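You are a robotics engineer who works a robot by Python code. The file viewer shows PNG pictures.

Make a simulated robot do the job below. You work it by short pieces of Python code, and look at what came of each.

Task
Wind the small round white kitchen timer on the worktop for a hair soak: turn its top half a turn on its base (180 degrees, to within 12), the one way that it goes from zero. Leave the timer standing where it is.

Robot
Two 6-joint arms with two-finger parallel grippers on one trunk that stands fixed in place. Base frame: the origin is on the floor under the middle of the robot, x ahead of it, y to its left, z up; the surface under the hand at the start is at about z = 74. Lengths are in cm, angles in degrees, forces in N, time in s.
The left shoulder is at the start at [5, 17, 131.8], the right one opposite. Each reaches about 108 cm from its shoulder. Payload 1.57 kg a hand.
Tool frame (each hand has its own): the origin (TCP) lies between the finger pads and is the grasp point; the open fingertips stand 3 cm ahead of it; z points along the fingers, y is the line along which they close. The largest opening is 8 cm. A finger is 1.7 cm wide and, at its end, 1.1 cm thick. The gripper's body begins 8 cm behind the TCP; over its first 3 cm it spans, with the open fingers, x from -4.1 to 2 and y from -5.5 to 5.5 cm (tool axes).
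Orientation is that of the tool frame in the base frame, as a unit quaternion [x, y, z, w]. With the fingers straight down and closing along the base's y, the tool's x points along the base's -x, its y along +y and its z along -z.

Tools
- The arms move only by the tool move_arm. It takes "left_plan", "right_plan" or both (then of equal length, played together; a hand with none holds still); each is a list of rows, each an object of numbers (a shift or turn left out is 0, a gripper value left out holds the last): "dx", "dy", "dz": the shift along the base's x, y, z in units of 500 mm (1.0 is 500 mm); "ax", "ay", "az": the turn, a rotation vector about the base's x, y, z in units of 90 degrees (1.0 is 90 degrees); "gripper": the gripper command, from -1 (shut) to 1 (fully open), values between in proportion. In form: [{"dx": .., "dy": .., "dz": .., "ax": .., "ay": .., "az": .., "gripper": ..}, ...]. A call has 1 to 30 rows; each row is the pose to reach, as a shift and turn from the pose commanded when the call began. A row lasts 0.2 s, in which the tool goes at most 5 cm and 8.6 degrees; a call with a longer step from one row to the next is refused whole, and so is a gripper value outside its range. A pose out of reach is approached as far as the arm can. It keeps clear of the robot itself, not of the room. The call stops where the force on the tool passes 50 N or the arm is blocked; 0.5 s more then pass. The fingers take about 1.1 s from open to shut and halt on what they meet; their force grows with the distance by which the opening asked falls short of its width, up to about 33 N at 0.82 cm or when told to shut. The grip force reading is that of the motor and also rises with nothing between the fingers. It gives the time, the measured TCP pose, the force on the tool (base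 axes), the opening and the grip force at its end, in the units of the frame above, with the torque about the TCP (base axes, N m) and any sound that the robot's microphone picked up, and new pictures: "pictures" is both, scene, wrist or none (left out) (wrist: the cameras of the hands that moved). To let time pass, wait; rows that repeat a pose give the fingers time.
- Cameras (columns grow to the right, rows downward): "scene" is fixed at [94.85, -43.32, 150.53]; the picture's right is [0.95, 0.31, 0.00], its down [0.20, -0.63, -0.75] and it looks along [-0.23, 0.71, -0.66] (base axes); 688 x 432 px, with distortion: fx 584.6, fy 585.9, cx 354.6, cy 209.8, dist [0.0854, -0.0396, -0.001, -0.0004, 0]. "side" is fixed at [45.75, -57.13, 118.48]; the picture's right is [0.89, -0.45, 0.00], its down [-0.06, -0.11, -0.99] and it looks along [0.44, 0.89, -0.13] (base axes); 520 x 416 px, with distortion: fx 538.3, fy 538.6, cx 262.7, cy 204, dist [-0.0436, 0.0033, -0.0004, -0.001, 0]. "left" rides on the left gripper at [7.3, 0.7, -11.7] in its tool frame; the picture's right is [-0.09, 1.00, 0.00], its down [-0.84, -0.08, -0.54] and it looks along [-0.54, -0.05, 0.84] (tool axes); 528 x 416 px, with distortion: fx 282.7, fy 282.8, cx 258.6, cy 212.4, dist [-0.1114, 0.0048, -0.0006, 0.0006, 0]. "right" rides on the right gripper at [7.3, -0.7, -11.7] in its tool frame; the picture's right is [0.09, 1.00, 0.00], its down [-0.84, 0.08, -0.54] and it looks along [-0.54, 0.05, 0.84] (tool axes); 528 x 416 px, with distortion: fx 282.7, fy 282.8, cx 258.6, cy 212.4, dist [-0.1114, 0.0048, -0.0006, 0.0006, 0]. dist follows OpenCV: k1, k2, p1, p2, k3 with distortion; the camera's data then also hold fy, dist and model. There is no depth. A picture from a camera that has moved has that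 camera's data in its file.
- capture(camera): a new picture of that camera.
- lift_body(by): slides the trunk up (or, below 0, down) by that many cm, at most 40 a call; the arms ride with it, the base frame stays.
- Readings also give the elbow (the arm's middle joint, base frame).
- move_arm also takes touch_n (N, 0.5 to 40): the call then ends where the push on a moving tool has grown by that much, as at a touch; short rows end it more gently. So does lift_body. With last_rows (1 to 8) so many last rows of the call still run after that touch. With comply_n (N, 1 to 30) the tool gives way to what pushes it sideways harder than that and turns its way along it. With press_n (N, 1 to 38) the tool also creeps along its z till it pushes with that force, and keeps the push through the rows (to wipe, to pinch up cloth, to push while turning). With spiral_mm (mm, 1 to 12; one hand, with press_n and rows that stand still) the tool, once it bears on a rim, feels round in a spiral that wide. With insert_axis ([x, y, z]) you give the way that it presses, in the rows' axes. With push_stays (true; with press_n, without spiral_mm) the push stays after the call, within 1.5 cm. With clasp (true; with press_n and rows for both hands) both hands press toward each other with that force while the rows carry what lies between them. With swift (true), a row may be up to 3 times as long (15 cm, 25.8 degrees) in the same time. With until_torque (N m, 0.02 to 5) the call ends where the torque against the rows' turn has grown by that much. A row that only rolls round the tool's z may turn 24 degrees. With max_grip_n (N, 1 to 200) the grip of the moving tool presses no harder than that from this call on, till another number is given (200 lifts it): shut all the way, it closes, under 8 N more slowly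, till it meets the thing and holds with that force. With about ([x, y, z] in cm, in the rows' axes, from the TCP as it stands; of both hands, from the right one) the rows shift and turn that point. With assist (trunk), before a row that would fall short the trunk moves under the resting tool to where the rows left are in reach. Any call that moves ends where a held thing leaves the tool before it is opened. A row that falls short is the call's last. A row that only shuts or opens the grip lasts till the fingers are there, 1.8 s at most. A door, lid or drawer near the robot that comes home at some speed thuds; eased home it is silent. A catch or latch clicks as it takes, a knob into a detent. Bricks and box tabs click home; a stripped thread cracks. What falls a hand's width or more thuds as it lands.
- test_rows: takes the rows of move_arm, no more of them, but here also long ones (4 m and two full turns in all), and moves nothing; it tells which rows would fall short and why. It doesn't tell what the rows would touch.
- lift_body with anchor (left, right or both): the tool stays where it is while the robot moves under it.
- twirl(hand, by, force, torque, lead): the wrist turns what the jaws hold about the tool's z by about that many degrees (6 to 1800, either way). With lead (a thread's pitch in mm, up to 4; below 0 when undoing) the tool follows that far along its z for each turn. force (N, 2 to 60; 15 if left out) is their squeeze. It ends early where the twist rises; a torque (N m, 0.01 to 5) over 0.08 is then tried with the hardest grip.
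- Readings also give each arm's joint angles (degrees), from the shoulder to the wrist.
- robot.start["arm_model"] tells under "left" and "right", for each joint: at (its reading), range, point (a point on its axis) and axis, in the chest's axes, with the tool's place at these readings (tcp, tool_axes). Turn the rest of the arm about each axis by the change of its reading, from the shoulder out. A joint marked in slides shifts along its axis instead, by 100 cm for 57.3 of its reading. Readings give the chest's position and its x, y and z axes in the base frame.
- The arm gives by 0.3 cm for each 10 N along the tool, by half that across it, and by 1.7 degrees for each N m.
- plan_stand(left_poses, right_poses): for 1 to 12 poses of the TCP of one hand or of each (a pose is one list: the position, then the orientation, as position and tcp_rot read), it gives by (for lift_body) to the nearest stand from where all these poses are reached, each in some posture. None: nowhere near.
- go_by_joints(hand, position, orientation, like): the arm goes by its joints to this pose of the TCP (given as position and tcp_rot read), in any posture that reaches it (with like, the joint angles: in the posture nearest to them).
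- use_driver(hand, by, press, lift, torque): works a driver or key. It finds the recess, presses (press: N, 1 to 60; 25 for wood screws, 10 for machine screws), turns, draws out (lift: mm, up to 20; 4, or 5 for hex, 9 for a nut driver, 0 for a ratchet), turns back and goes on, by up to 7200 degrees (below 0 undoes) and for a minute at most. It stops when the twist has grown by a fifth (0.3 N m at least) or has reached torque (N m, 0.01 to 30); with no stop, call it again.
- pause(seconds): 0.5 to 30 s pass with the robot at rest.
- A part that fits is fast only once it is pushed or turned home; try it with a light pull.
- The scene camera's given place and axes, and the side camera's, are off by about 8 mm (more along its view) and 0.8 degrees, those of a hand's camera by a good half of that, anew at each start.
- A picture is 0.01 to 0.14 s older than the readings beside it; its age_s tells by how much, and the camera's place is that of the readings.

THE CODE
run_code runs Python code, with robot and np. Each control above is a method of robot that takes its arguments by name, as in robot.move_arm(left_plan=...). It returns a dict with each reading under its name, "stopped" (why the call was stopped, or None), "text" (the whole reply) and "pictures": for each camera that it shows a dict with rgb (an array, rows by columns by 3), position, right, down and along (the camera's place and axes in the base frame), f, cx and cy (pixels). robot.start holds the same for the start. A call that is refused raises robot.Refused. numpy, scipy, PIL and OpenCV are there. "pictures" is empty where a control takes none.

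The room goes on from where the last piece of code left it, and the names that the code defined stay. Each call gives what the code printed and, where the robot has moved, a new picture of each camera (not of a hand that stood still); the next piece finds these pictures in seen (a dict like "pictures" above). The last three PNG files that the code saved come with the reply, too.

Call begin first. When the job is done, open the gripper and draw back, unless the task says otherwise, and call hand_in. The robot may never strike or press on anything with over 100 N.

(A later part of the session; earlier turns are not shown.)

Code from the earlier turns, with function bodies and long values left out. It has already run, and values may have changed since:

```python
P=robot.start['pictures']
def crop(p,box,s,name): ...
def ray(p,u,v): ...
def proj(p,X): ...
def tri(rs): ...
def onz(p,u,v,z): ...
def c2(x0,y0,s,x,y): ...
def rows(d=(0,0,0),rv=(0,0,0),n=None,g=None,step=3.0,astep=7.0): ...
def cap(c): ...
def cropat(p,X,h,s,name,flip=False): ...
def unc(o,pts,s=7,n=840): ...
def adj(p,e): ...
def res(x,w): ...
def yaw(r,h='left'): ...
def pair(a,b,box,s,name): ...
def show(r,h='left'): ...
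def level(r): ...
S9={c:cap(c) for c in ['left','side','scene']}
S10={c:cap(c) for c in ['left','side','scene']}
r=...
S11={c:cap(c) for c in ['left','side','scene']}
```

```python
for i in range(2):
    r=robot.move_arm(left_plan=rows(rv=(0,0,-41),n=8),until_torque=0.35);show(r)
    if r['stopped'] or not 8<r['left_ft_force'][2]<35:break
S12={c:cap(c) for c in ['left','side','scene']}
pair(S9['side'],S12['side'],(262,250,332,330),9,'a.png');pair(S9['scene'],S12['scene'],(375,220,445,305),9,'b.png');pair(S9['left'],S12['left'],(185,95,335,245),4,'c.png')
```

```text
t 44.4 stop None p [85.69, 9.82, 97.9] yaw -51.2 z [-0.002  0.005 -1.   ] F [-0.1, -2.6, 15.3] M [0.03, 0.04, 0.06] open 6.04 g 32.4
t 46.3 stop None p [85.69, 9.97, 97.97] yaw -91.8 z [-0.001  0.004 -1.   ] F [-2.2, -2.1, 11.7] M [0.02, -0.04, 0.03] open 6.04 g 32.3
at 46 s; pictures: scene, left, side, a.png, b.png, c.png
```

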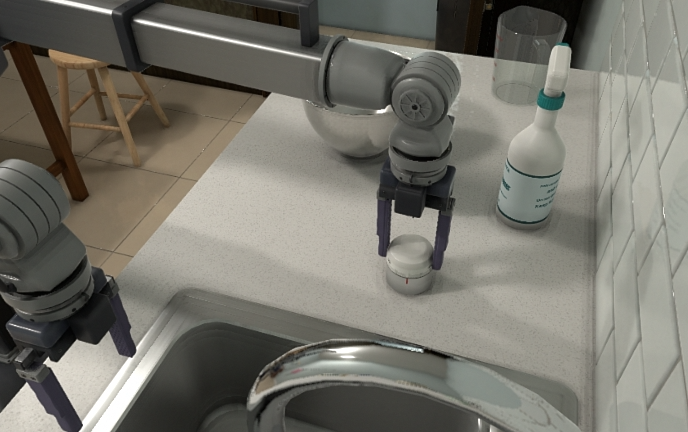

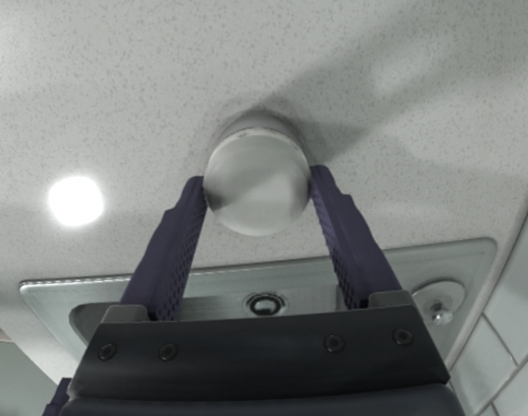

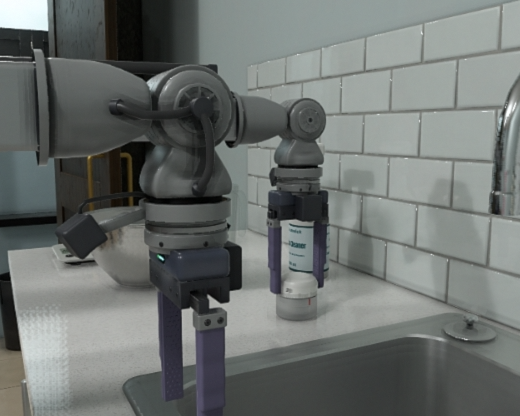

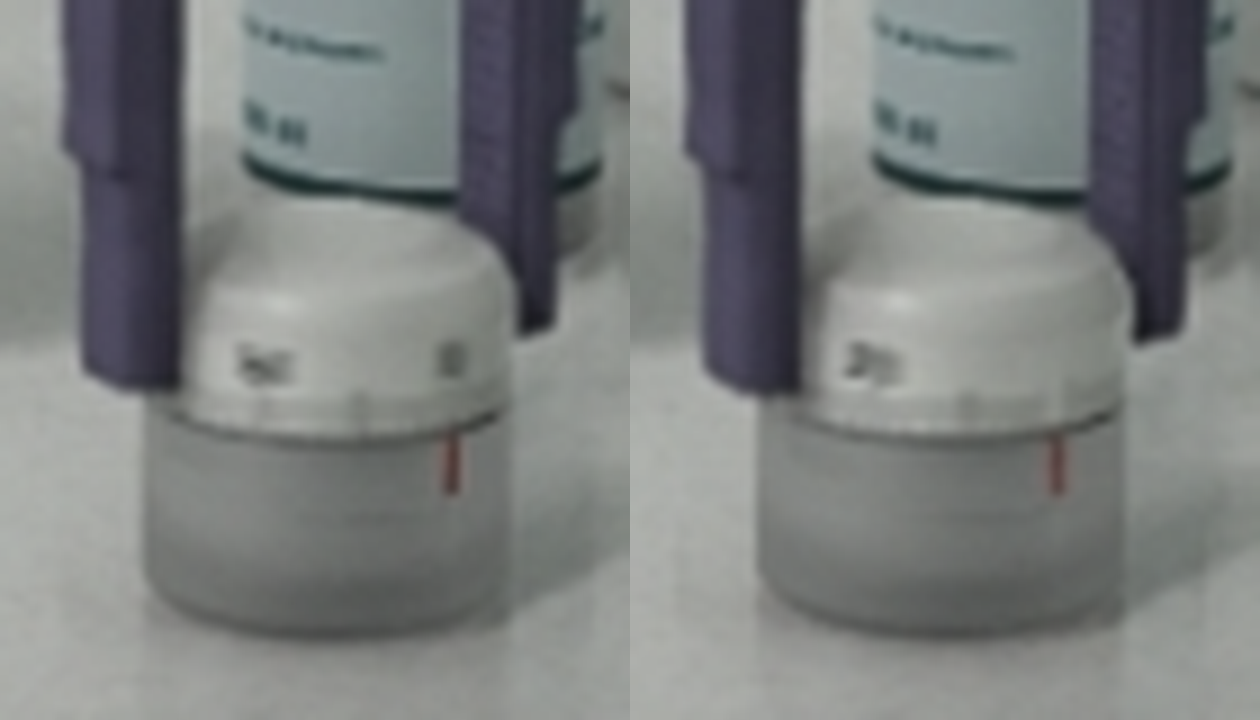

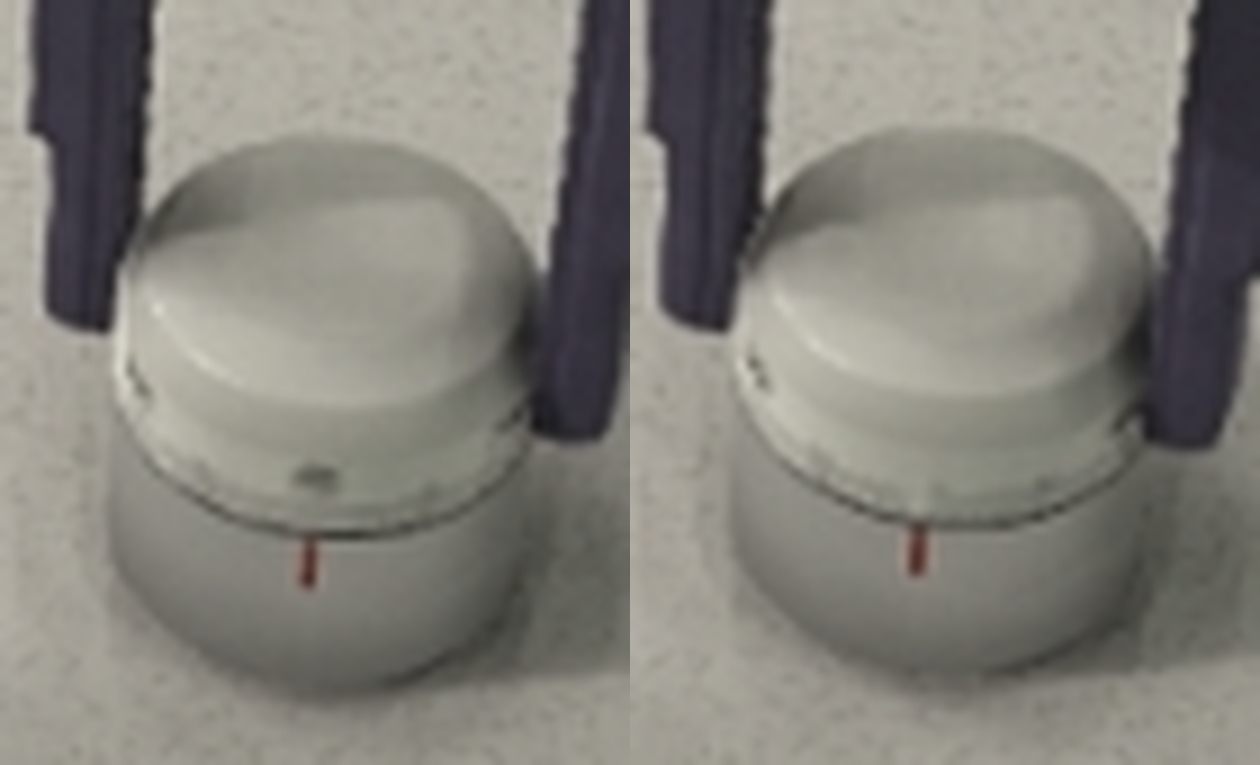

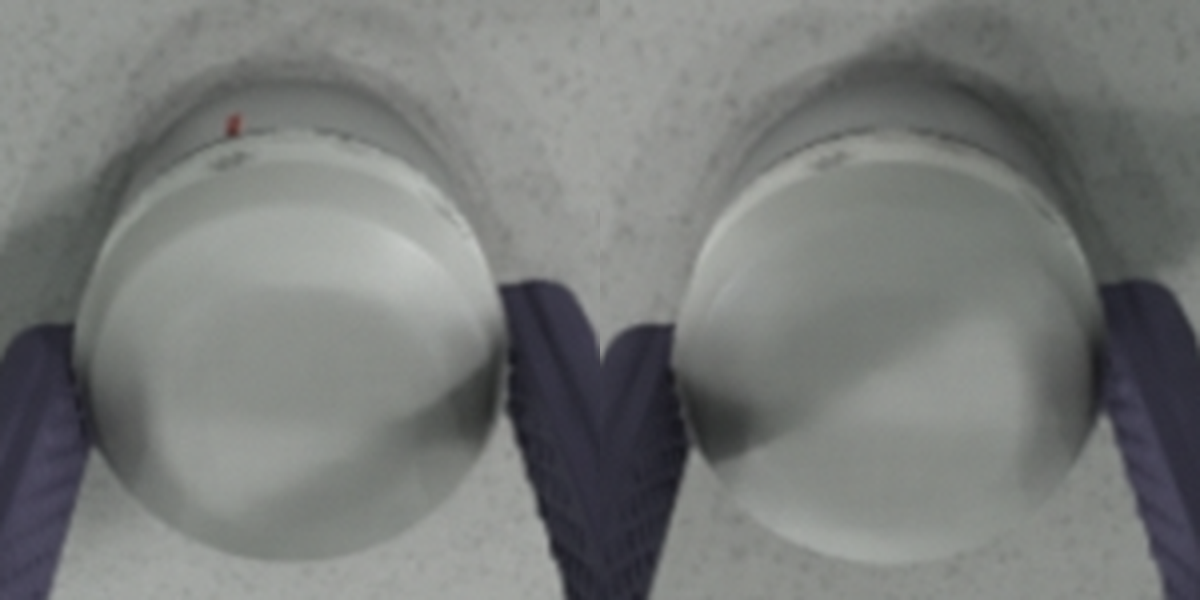

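```python
r=robot.lift_body(by=0.1);show(r)
r=robot.move_arm(left_plan=[dict(gripper=1)]);show(r)
if r['left_opening']>7.5:
    r=robot.lift_body(by=12);show(r)
    S13={c:cap(c) for c in ['side','scene']}
    r=robot.pause(seconds=3);print(r['text'].splitlines()[-3:])
    S14={c:cap(c) for c in ['left','side','scene']}
    pair(P['side'],S14['side'],(262,250,332,330),9,'a.png');pair(P['scene'],S14['scene'],(375,220,445,305),9,'b.png');pair(S13['side'],S14['side'],(262,250,332,330),9,'c.png')
```

```text
t 46.9 stop None p [85.68, 9.97, 97.97] yaw -91.8 z [-0.001  0.001 -1.   ] F [-2.0, -0.7, 5.8] M [0.0, -0.02, 0.02] open 6.04 g 32.3
t 48.1 stop None p [85.72, 10.03, 97.93] yaw -91.8 z [ 0.     0.006 -1.   ] F [0.0, -0.6, 0.5] M [0.01, 0.01, -0.01] open 7.95 g 0.0
t 50.1 stop None p [85.72, 10.02, 109.84] yaw -91.8 z [ 0.     0.006 -1.   ] F [-0.3, 0.2, -0.3] M [0.0, -0.02, -0.03] open 7.95 g 0.0
['chest position: [0.07, -0.09, 131.99]', 'chest axes: [[1.0, 0.0, -0.0007], [0.0, 1.0, 0.0001], [0.0007, -0.0001, 1.0]]', 'stops so far: 1, the hardest at 62 N']
at 53 s; pictures: scene, right, left, side, a.png, b.png, c.png
```

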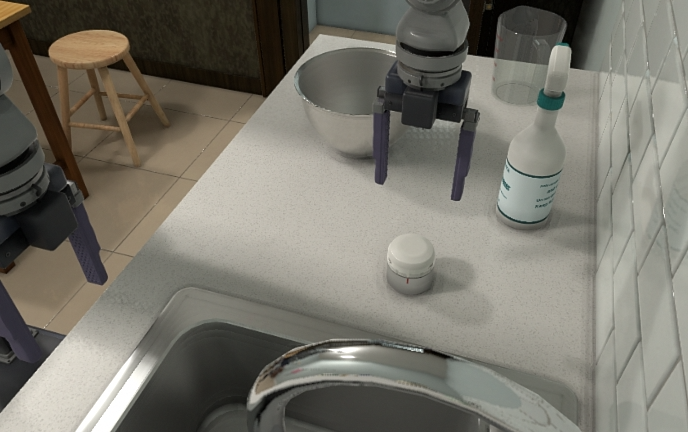

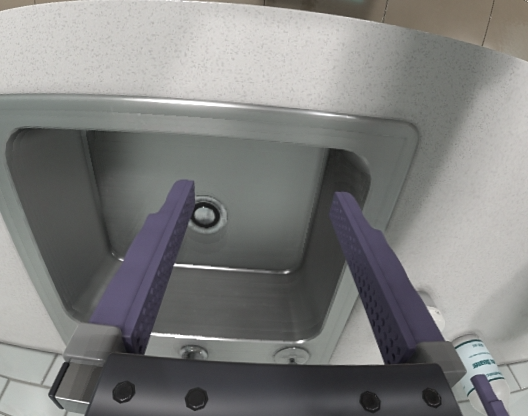

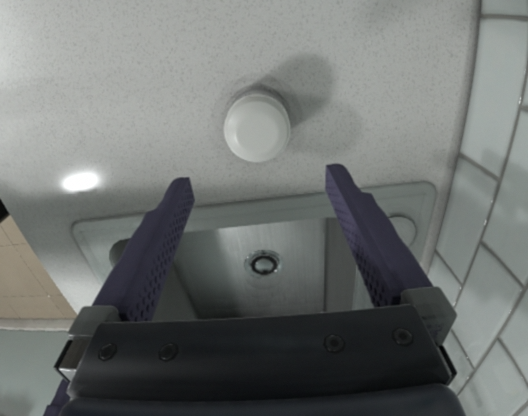

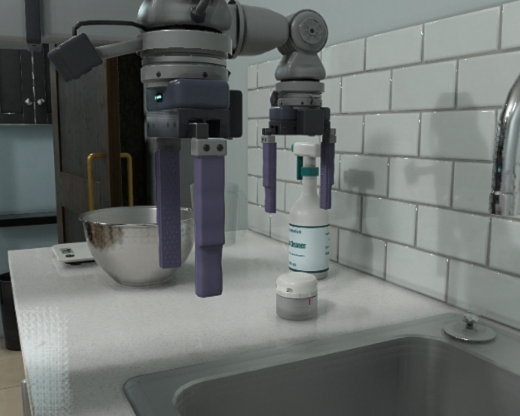

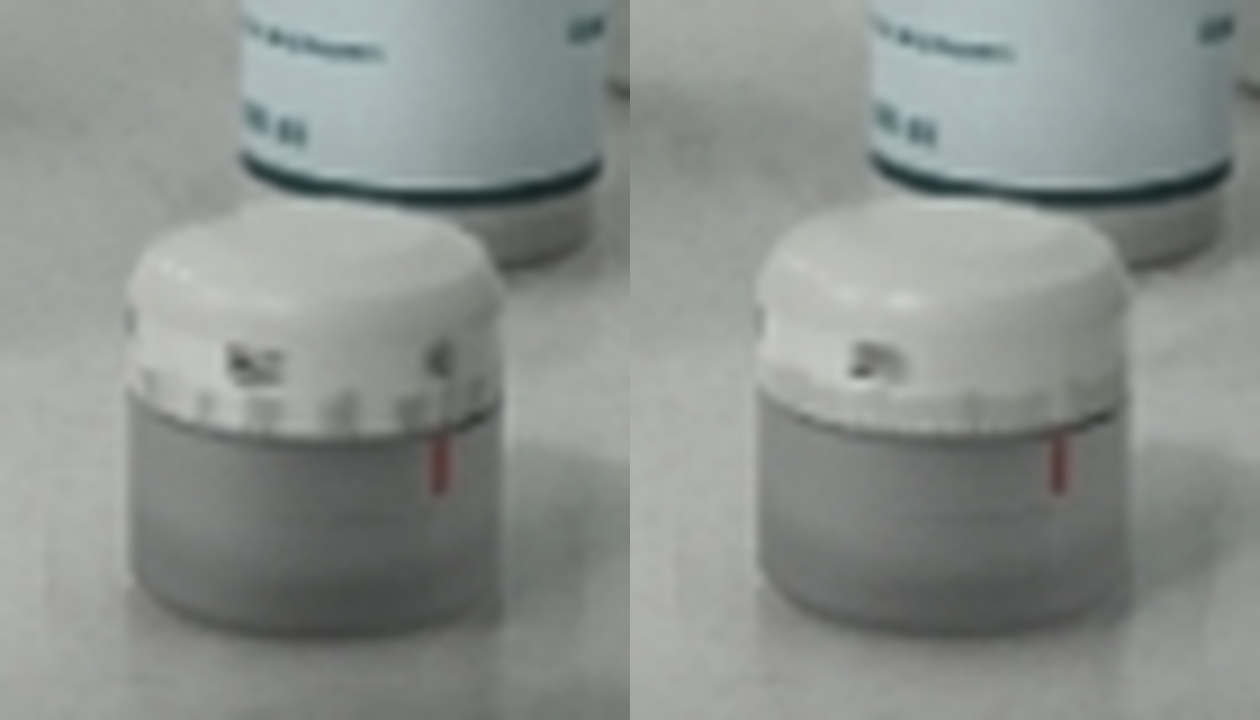

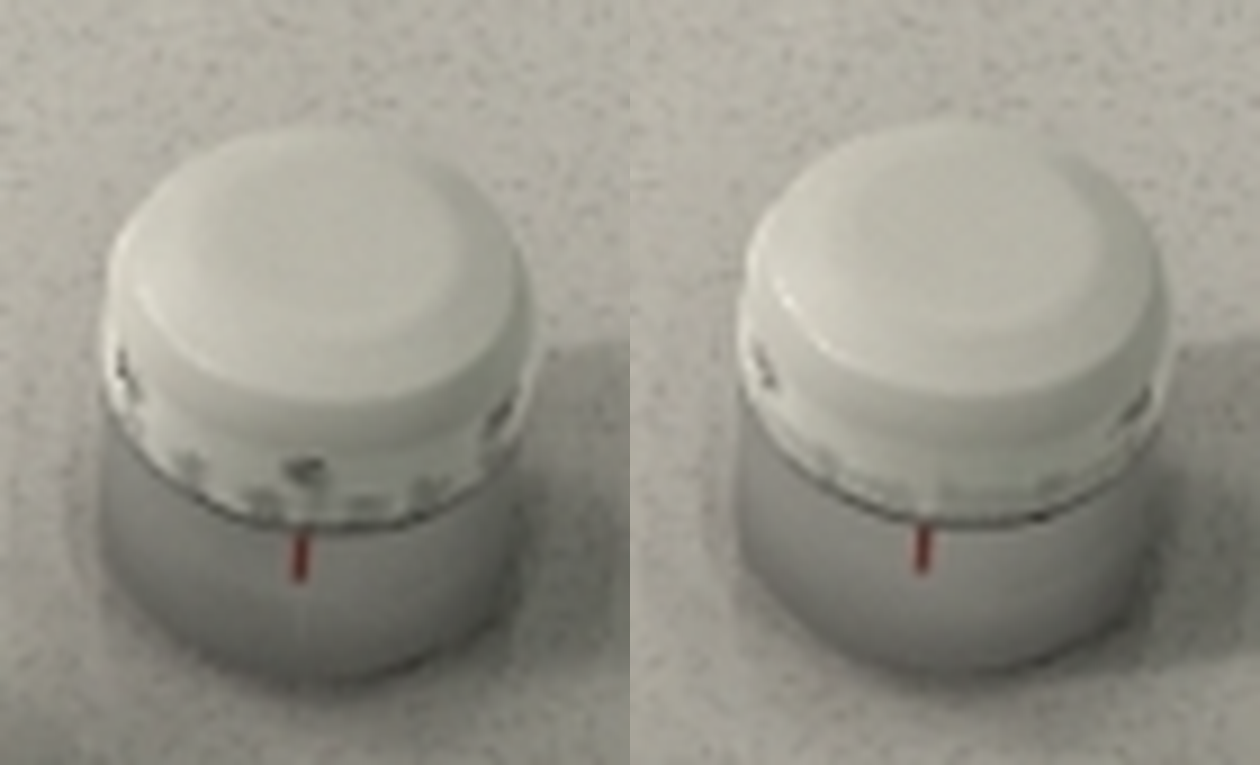

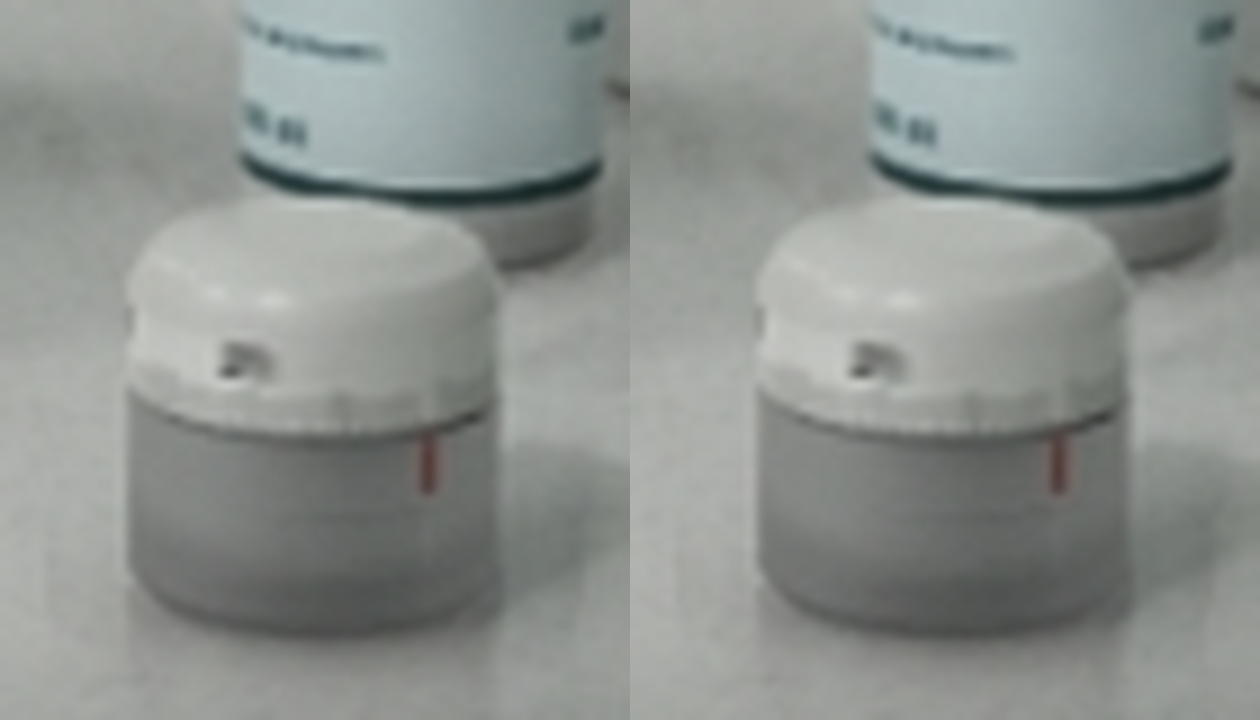

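```python
r=robot.move_arm(left_plan=rows((-14,0,0),n=5));show(r)
S15={c:cap(c) for c in ['side']}
pair(P['side'],S15['side'],(262,250,332,330),9,'a.png')
```

```text
t 54.6 stop None p [71.71, 9.93, 109.94] yaw -91.8 z [ 0.     0.006 -1.   ] F [0.8, 0.5, -0.4] M [-0.01, -0.01, -0.02] open 7.95 g 0.1
at 55 s; pictures: scene, left, side, a.png
```

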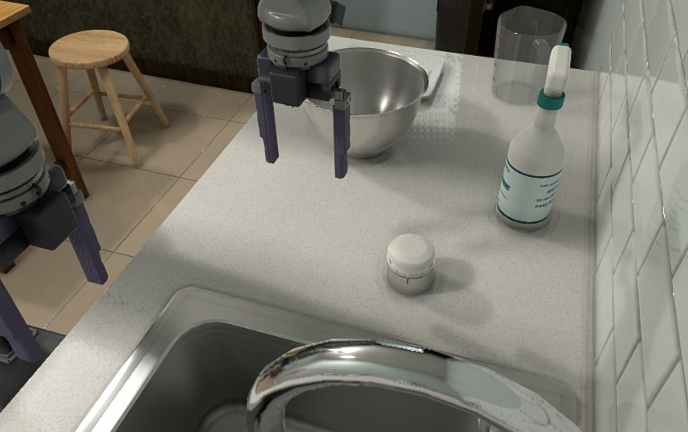

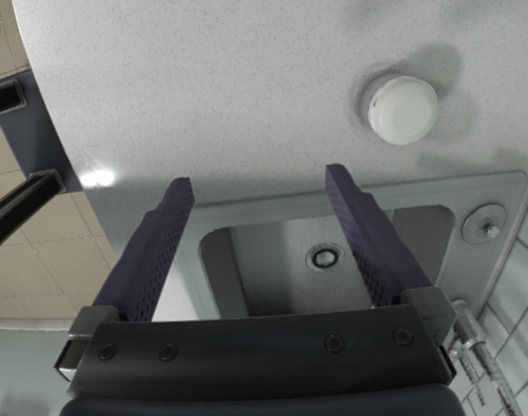

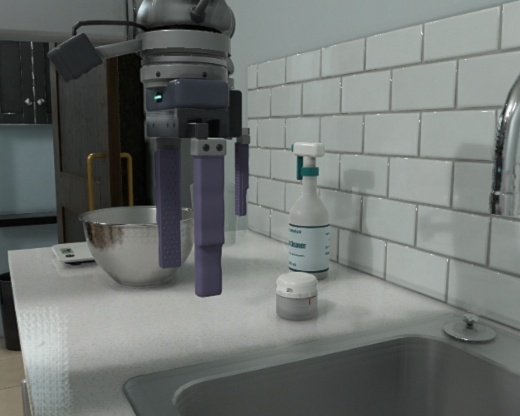

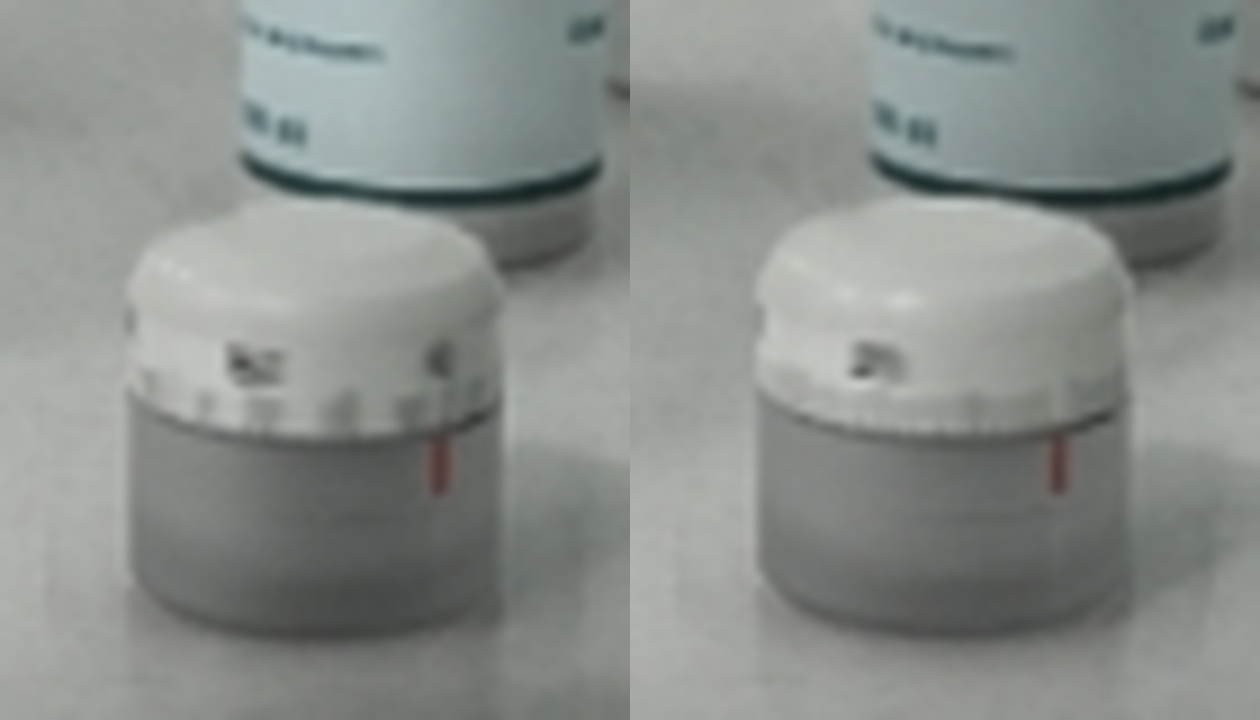

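Request:
hand_in()

```text
Handed in.
```

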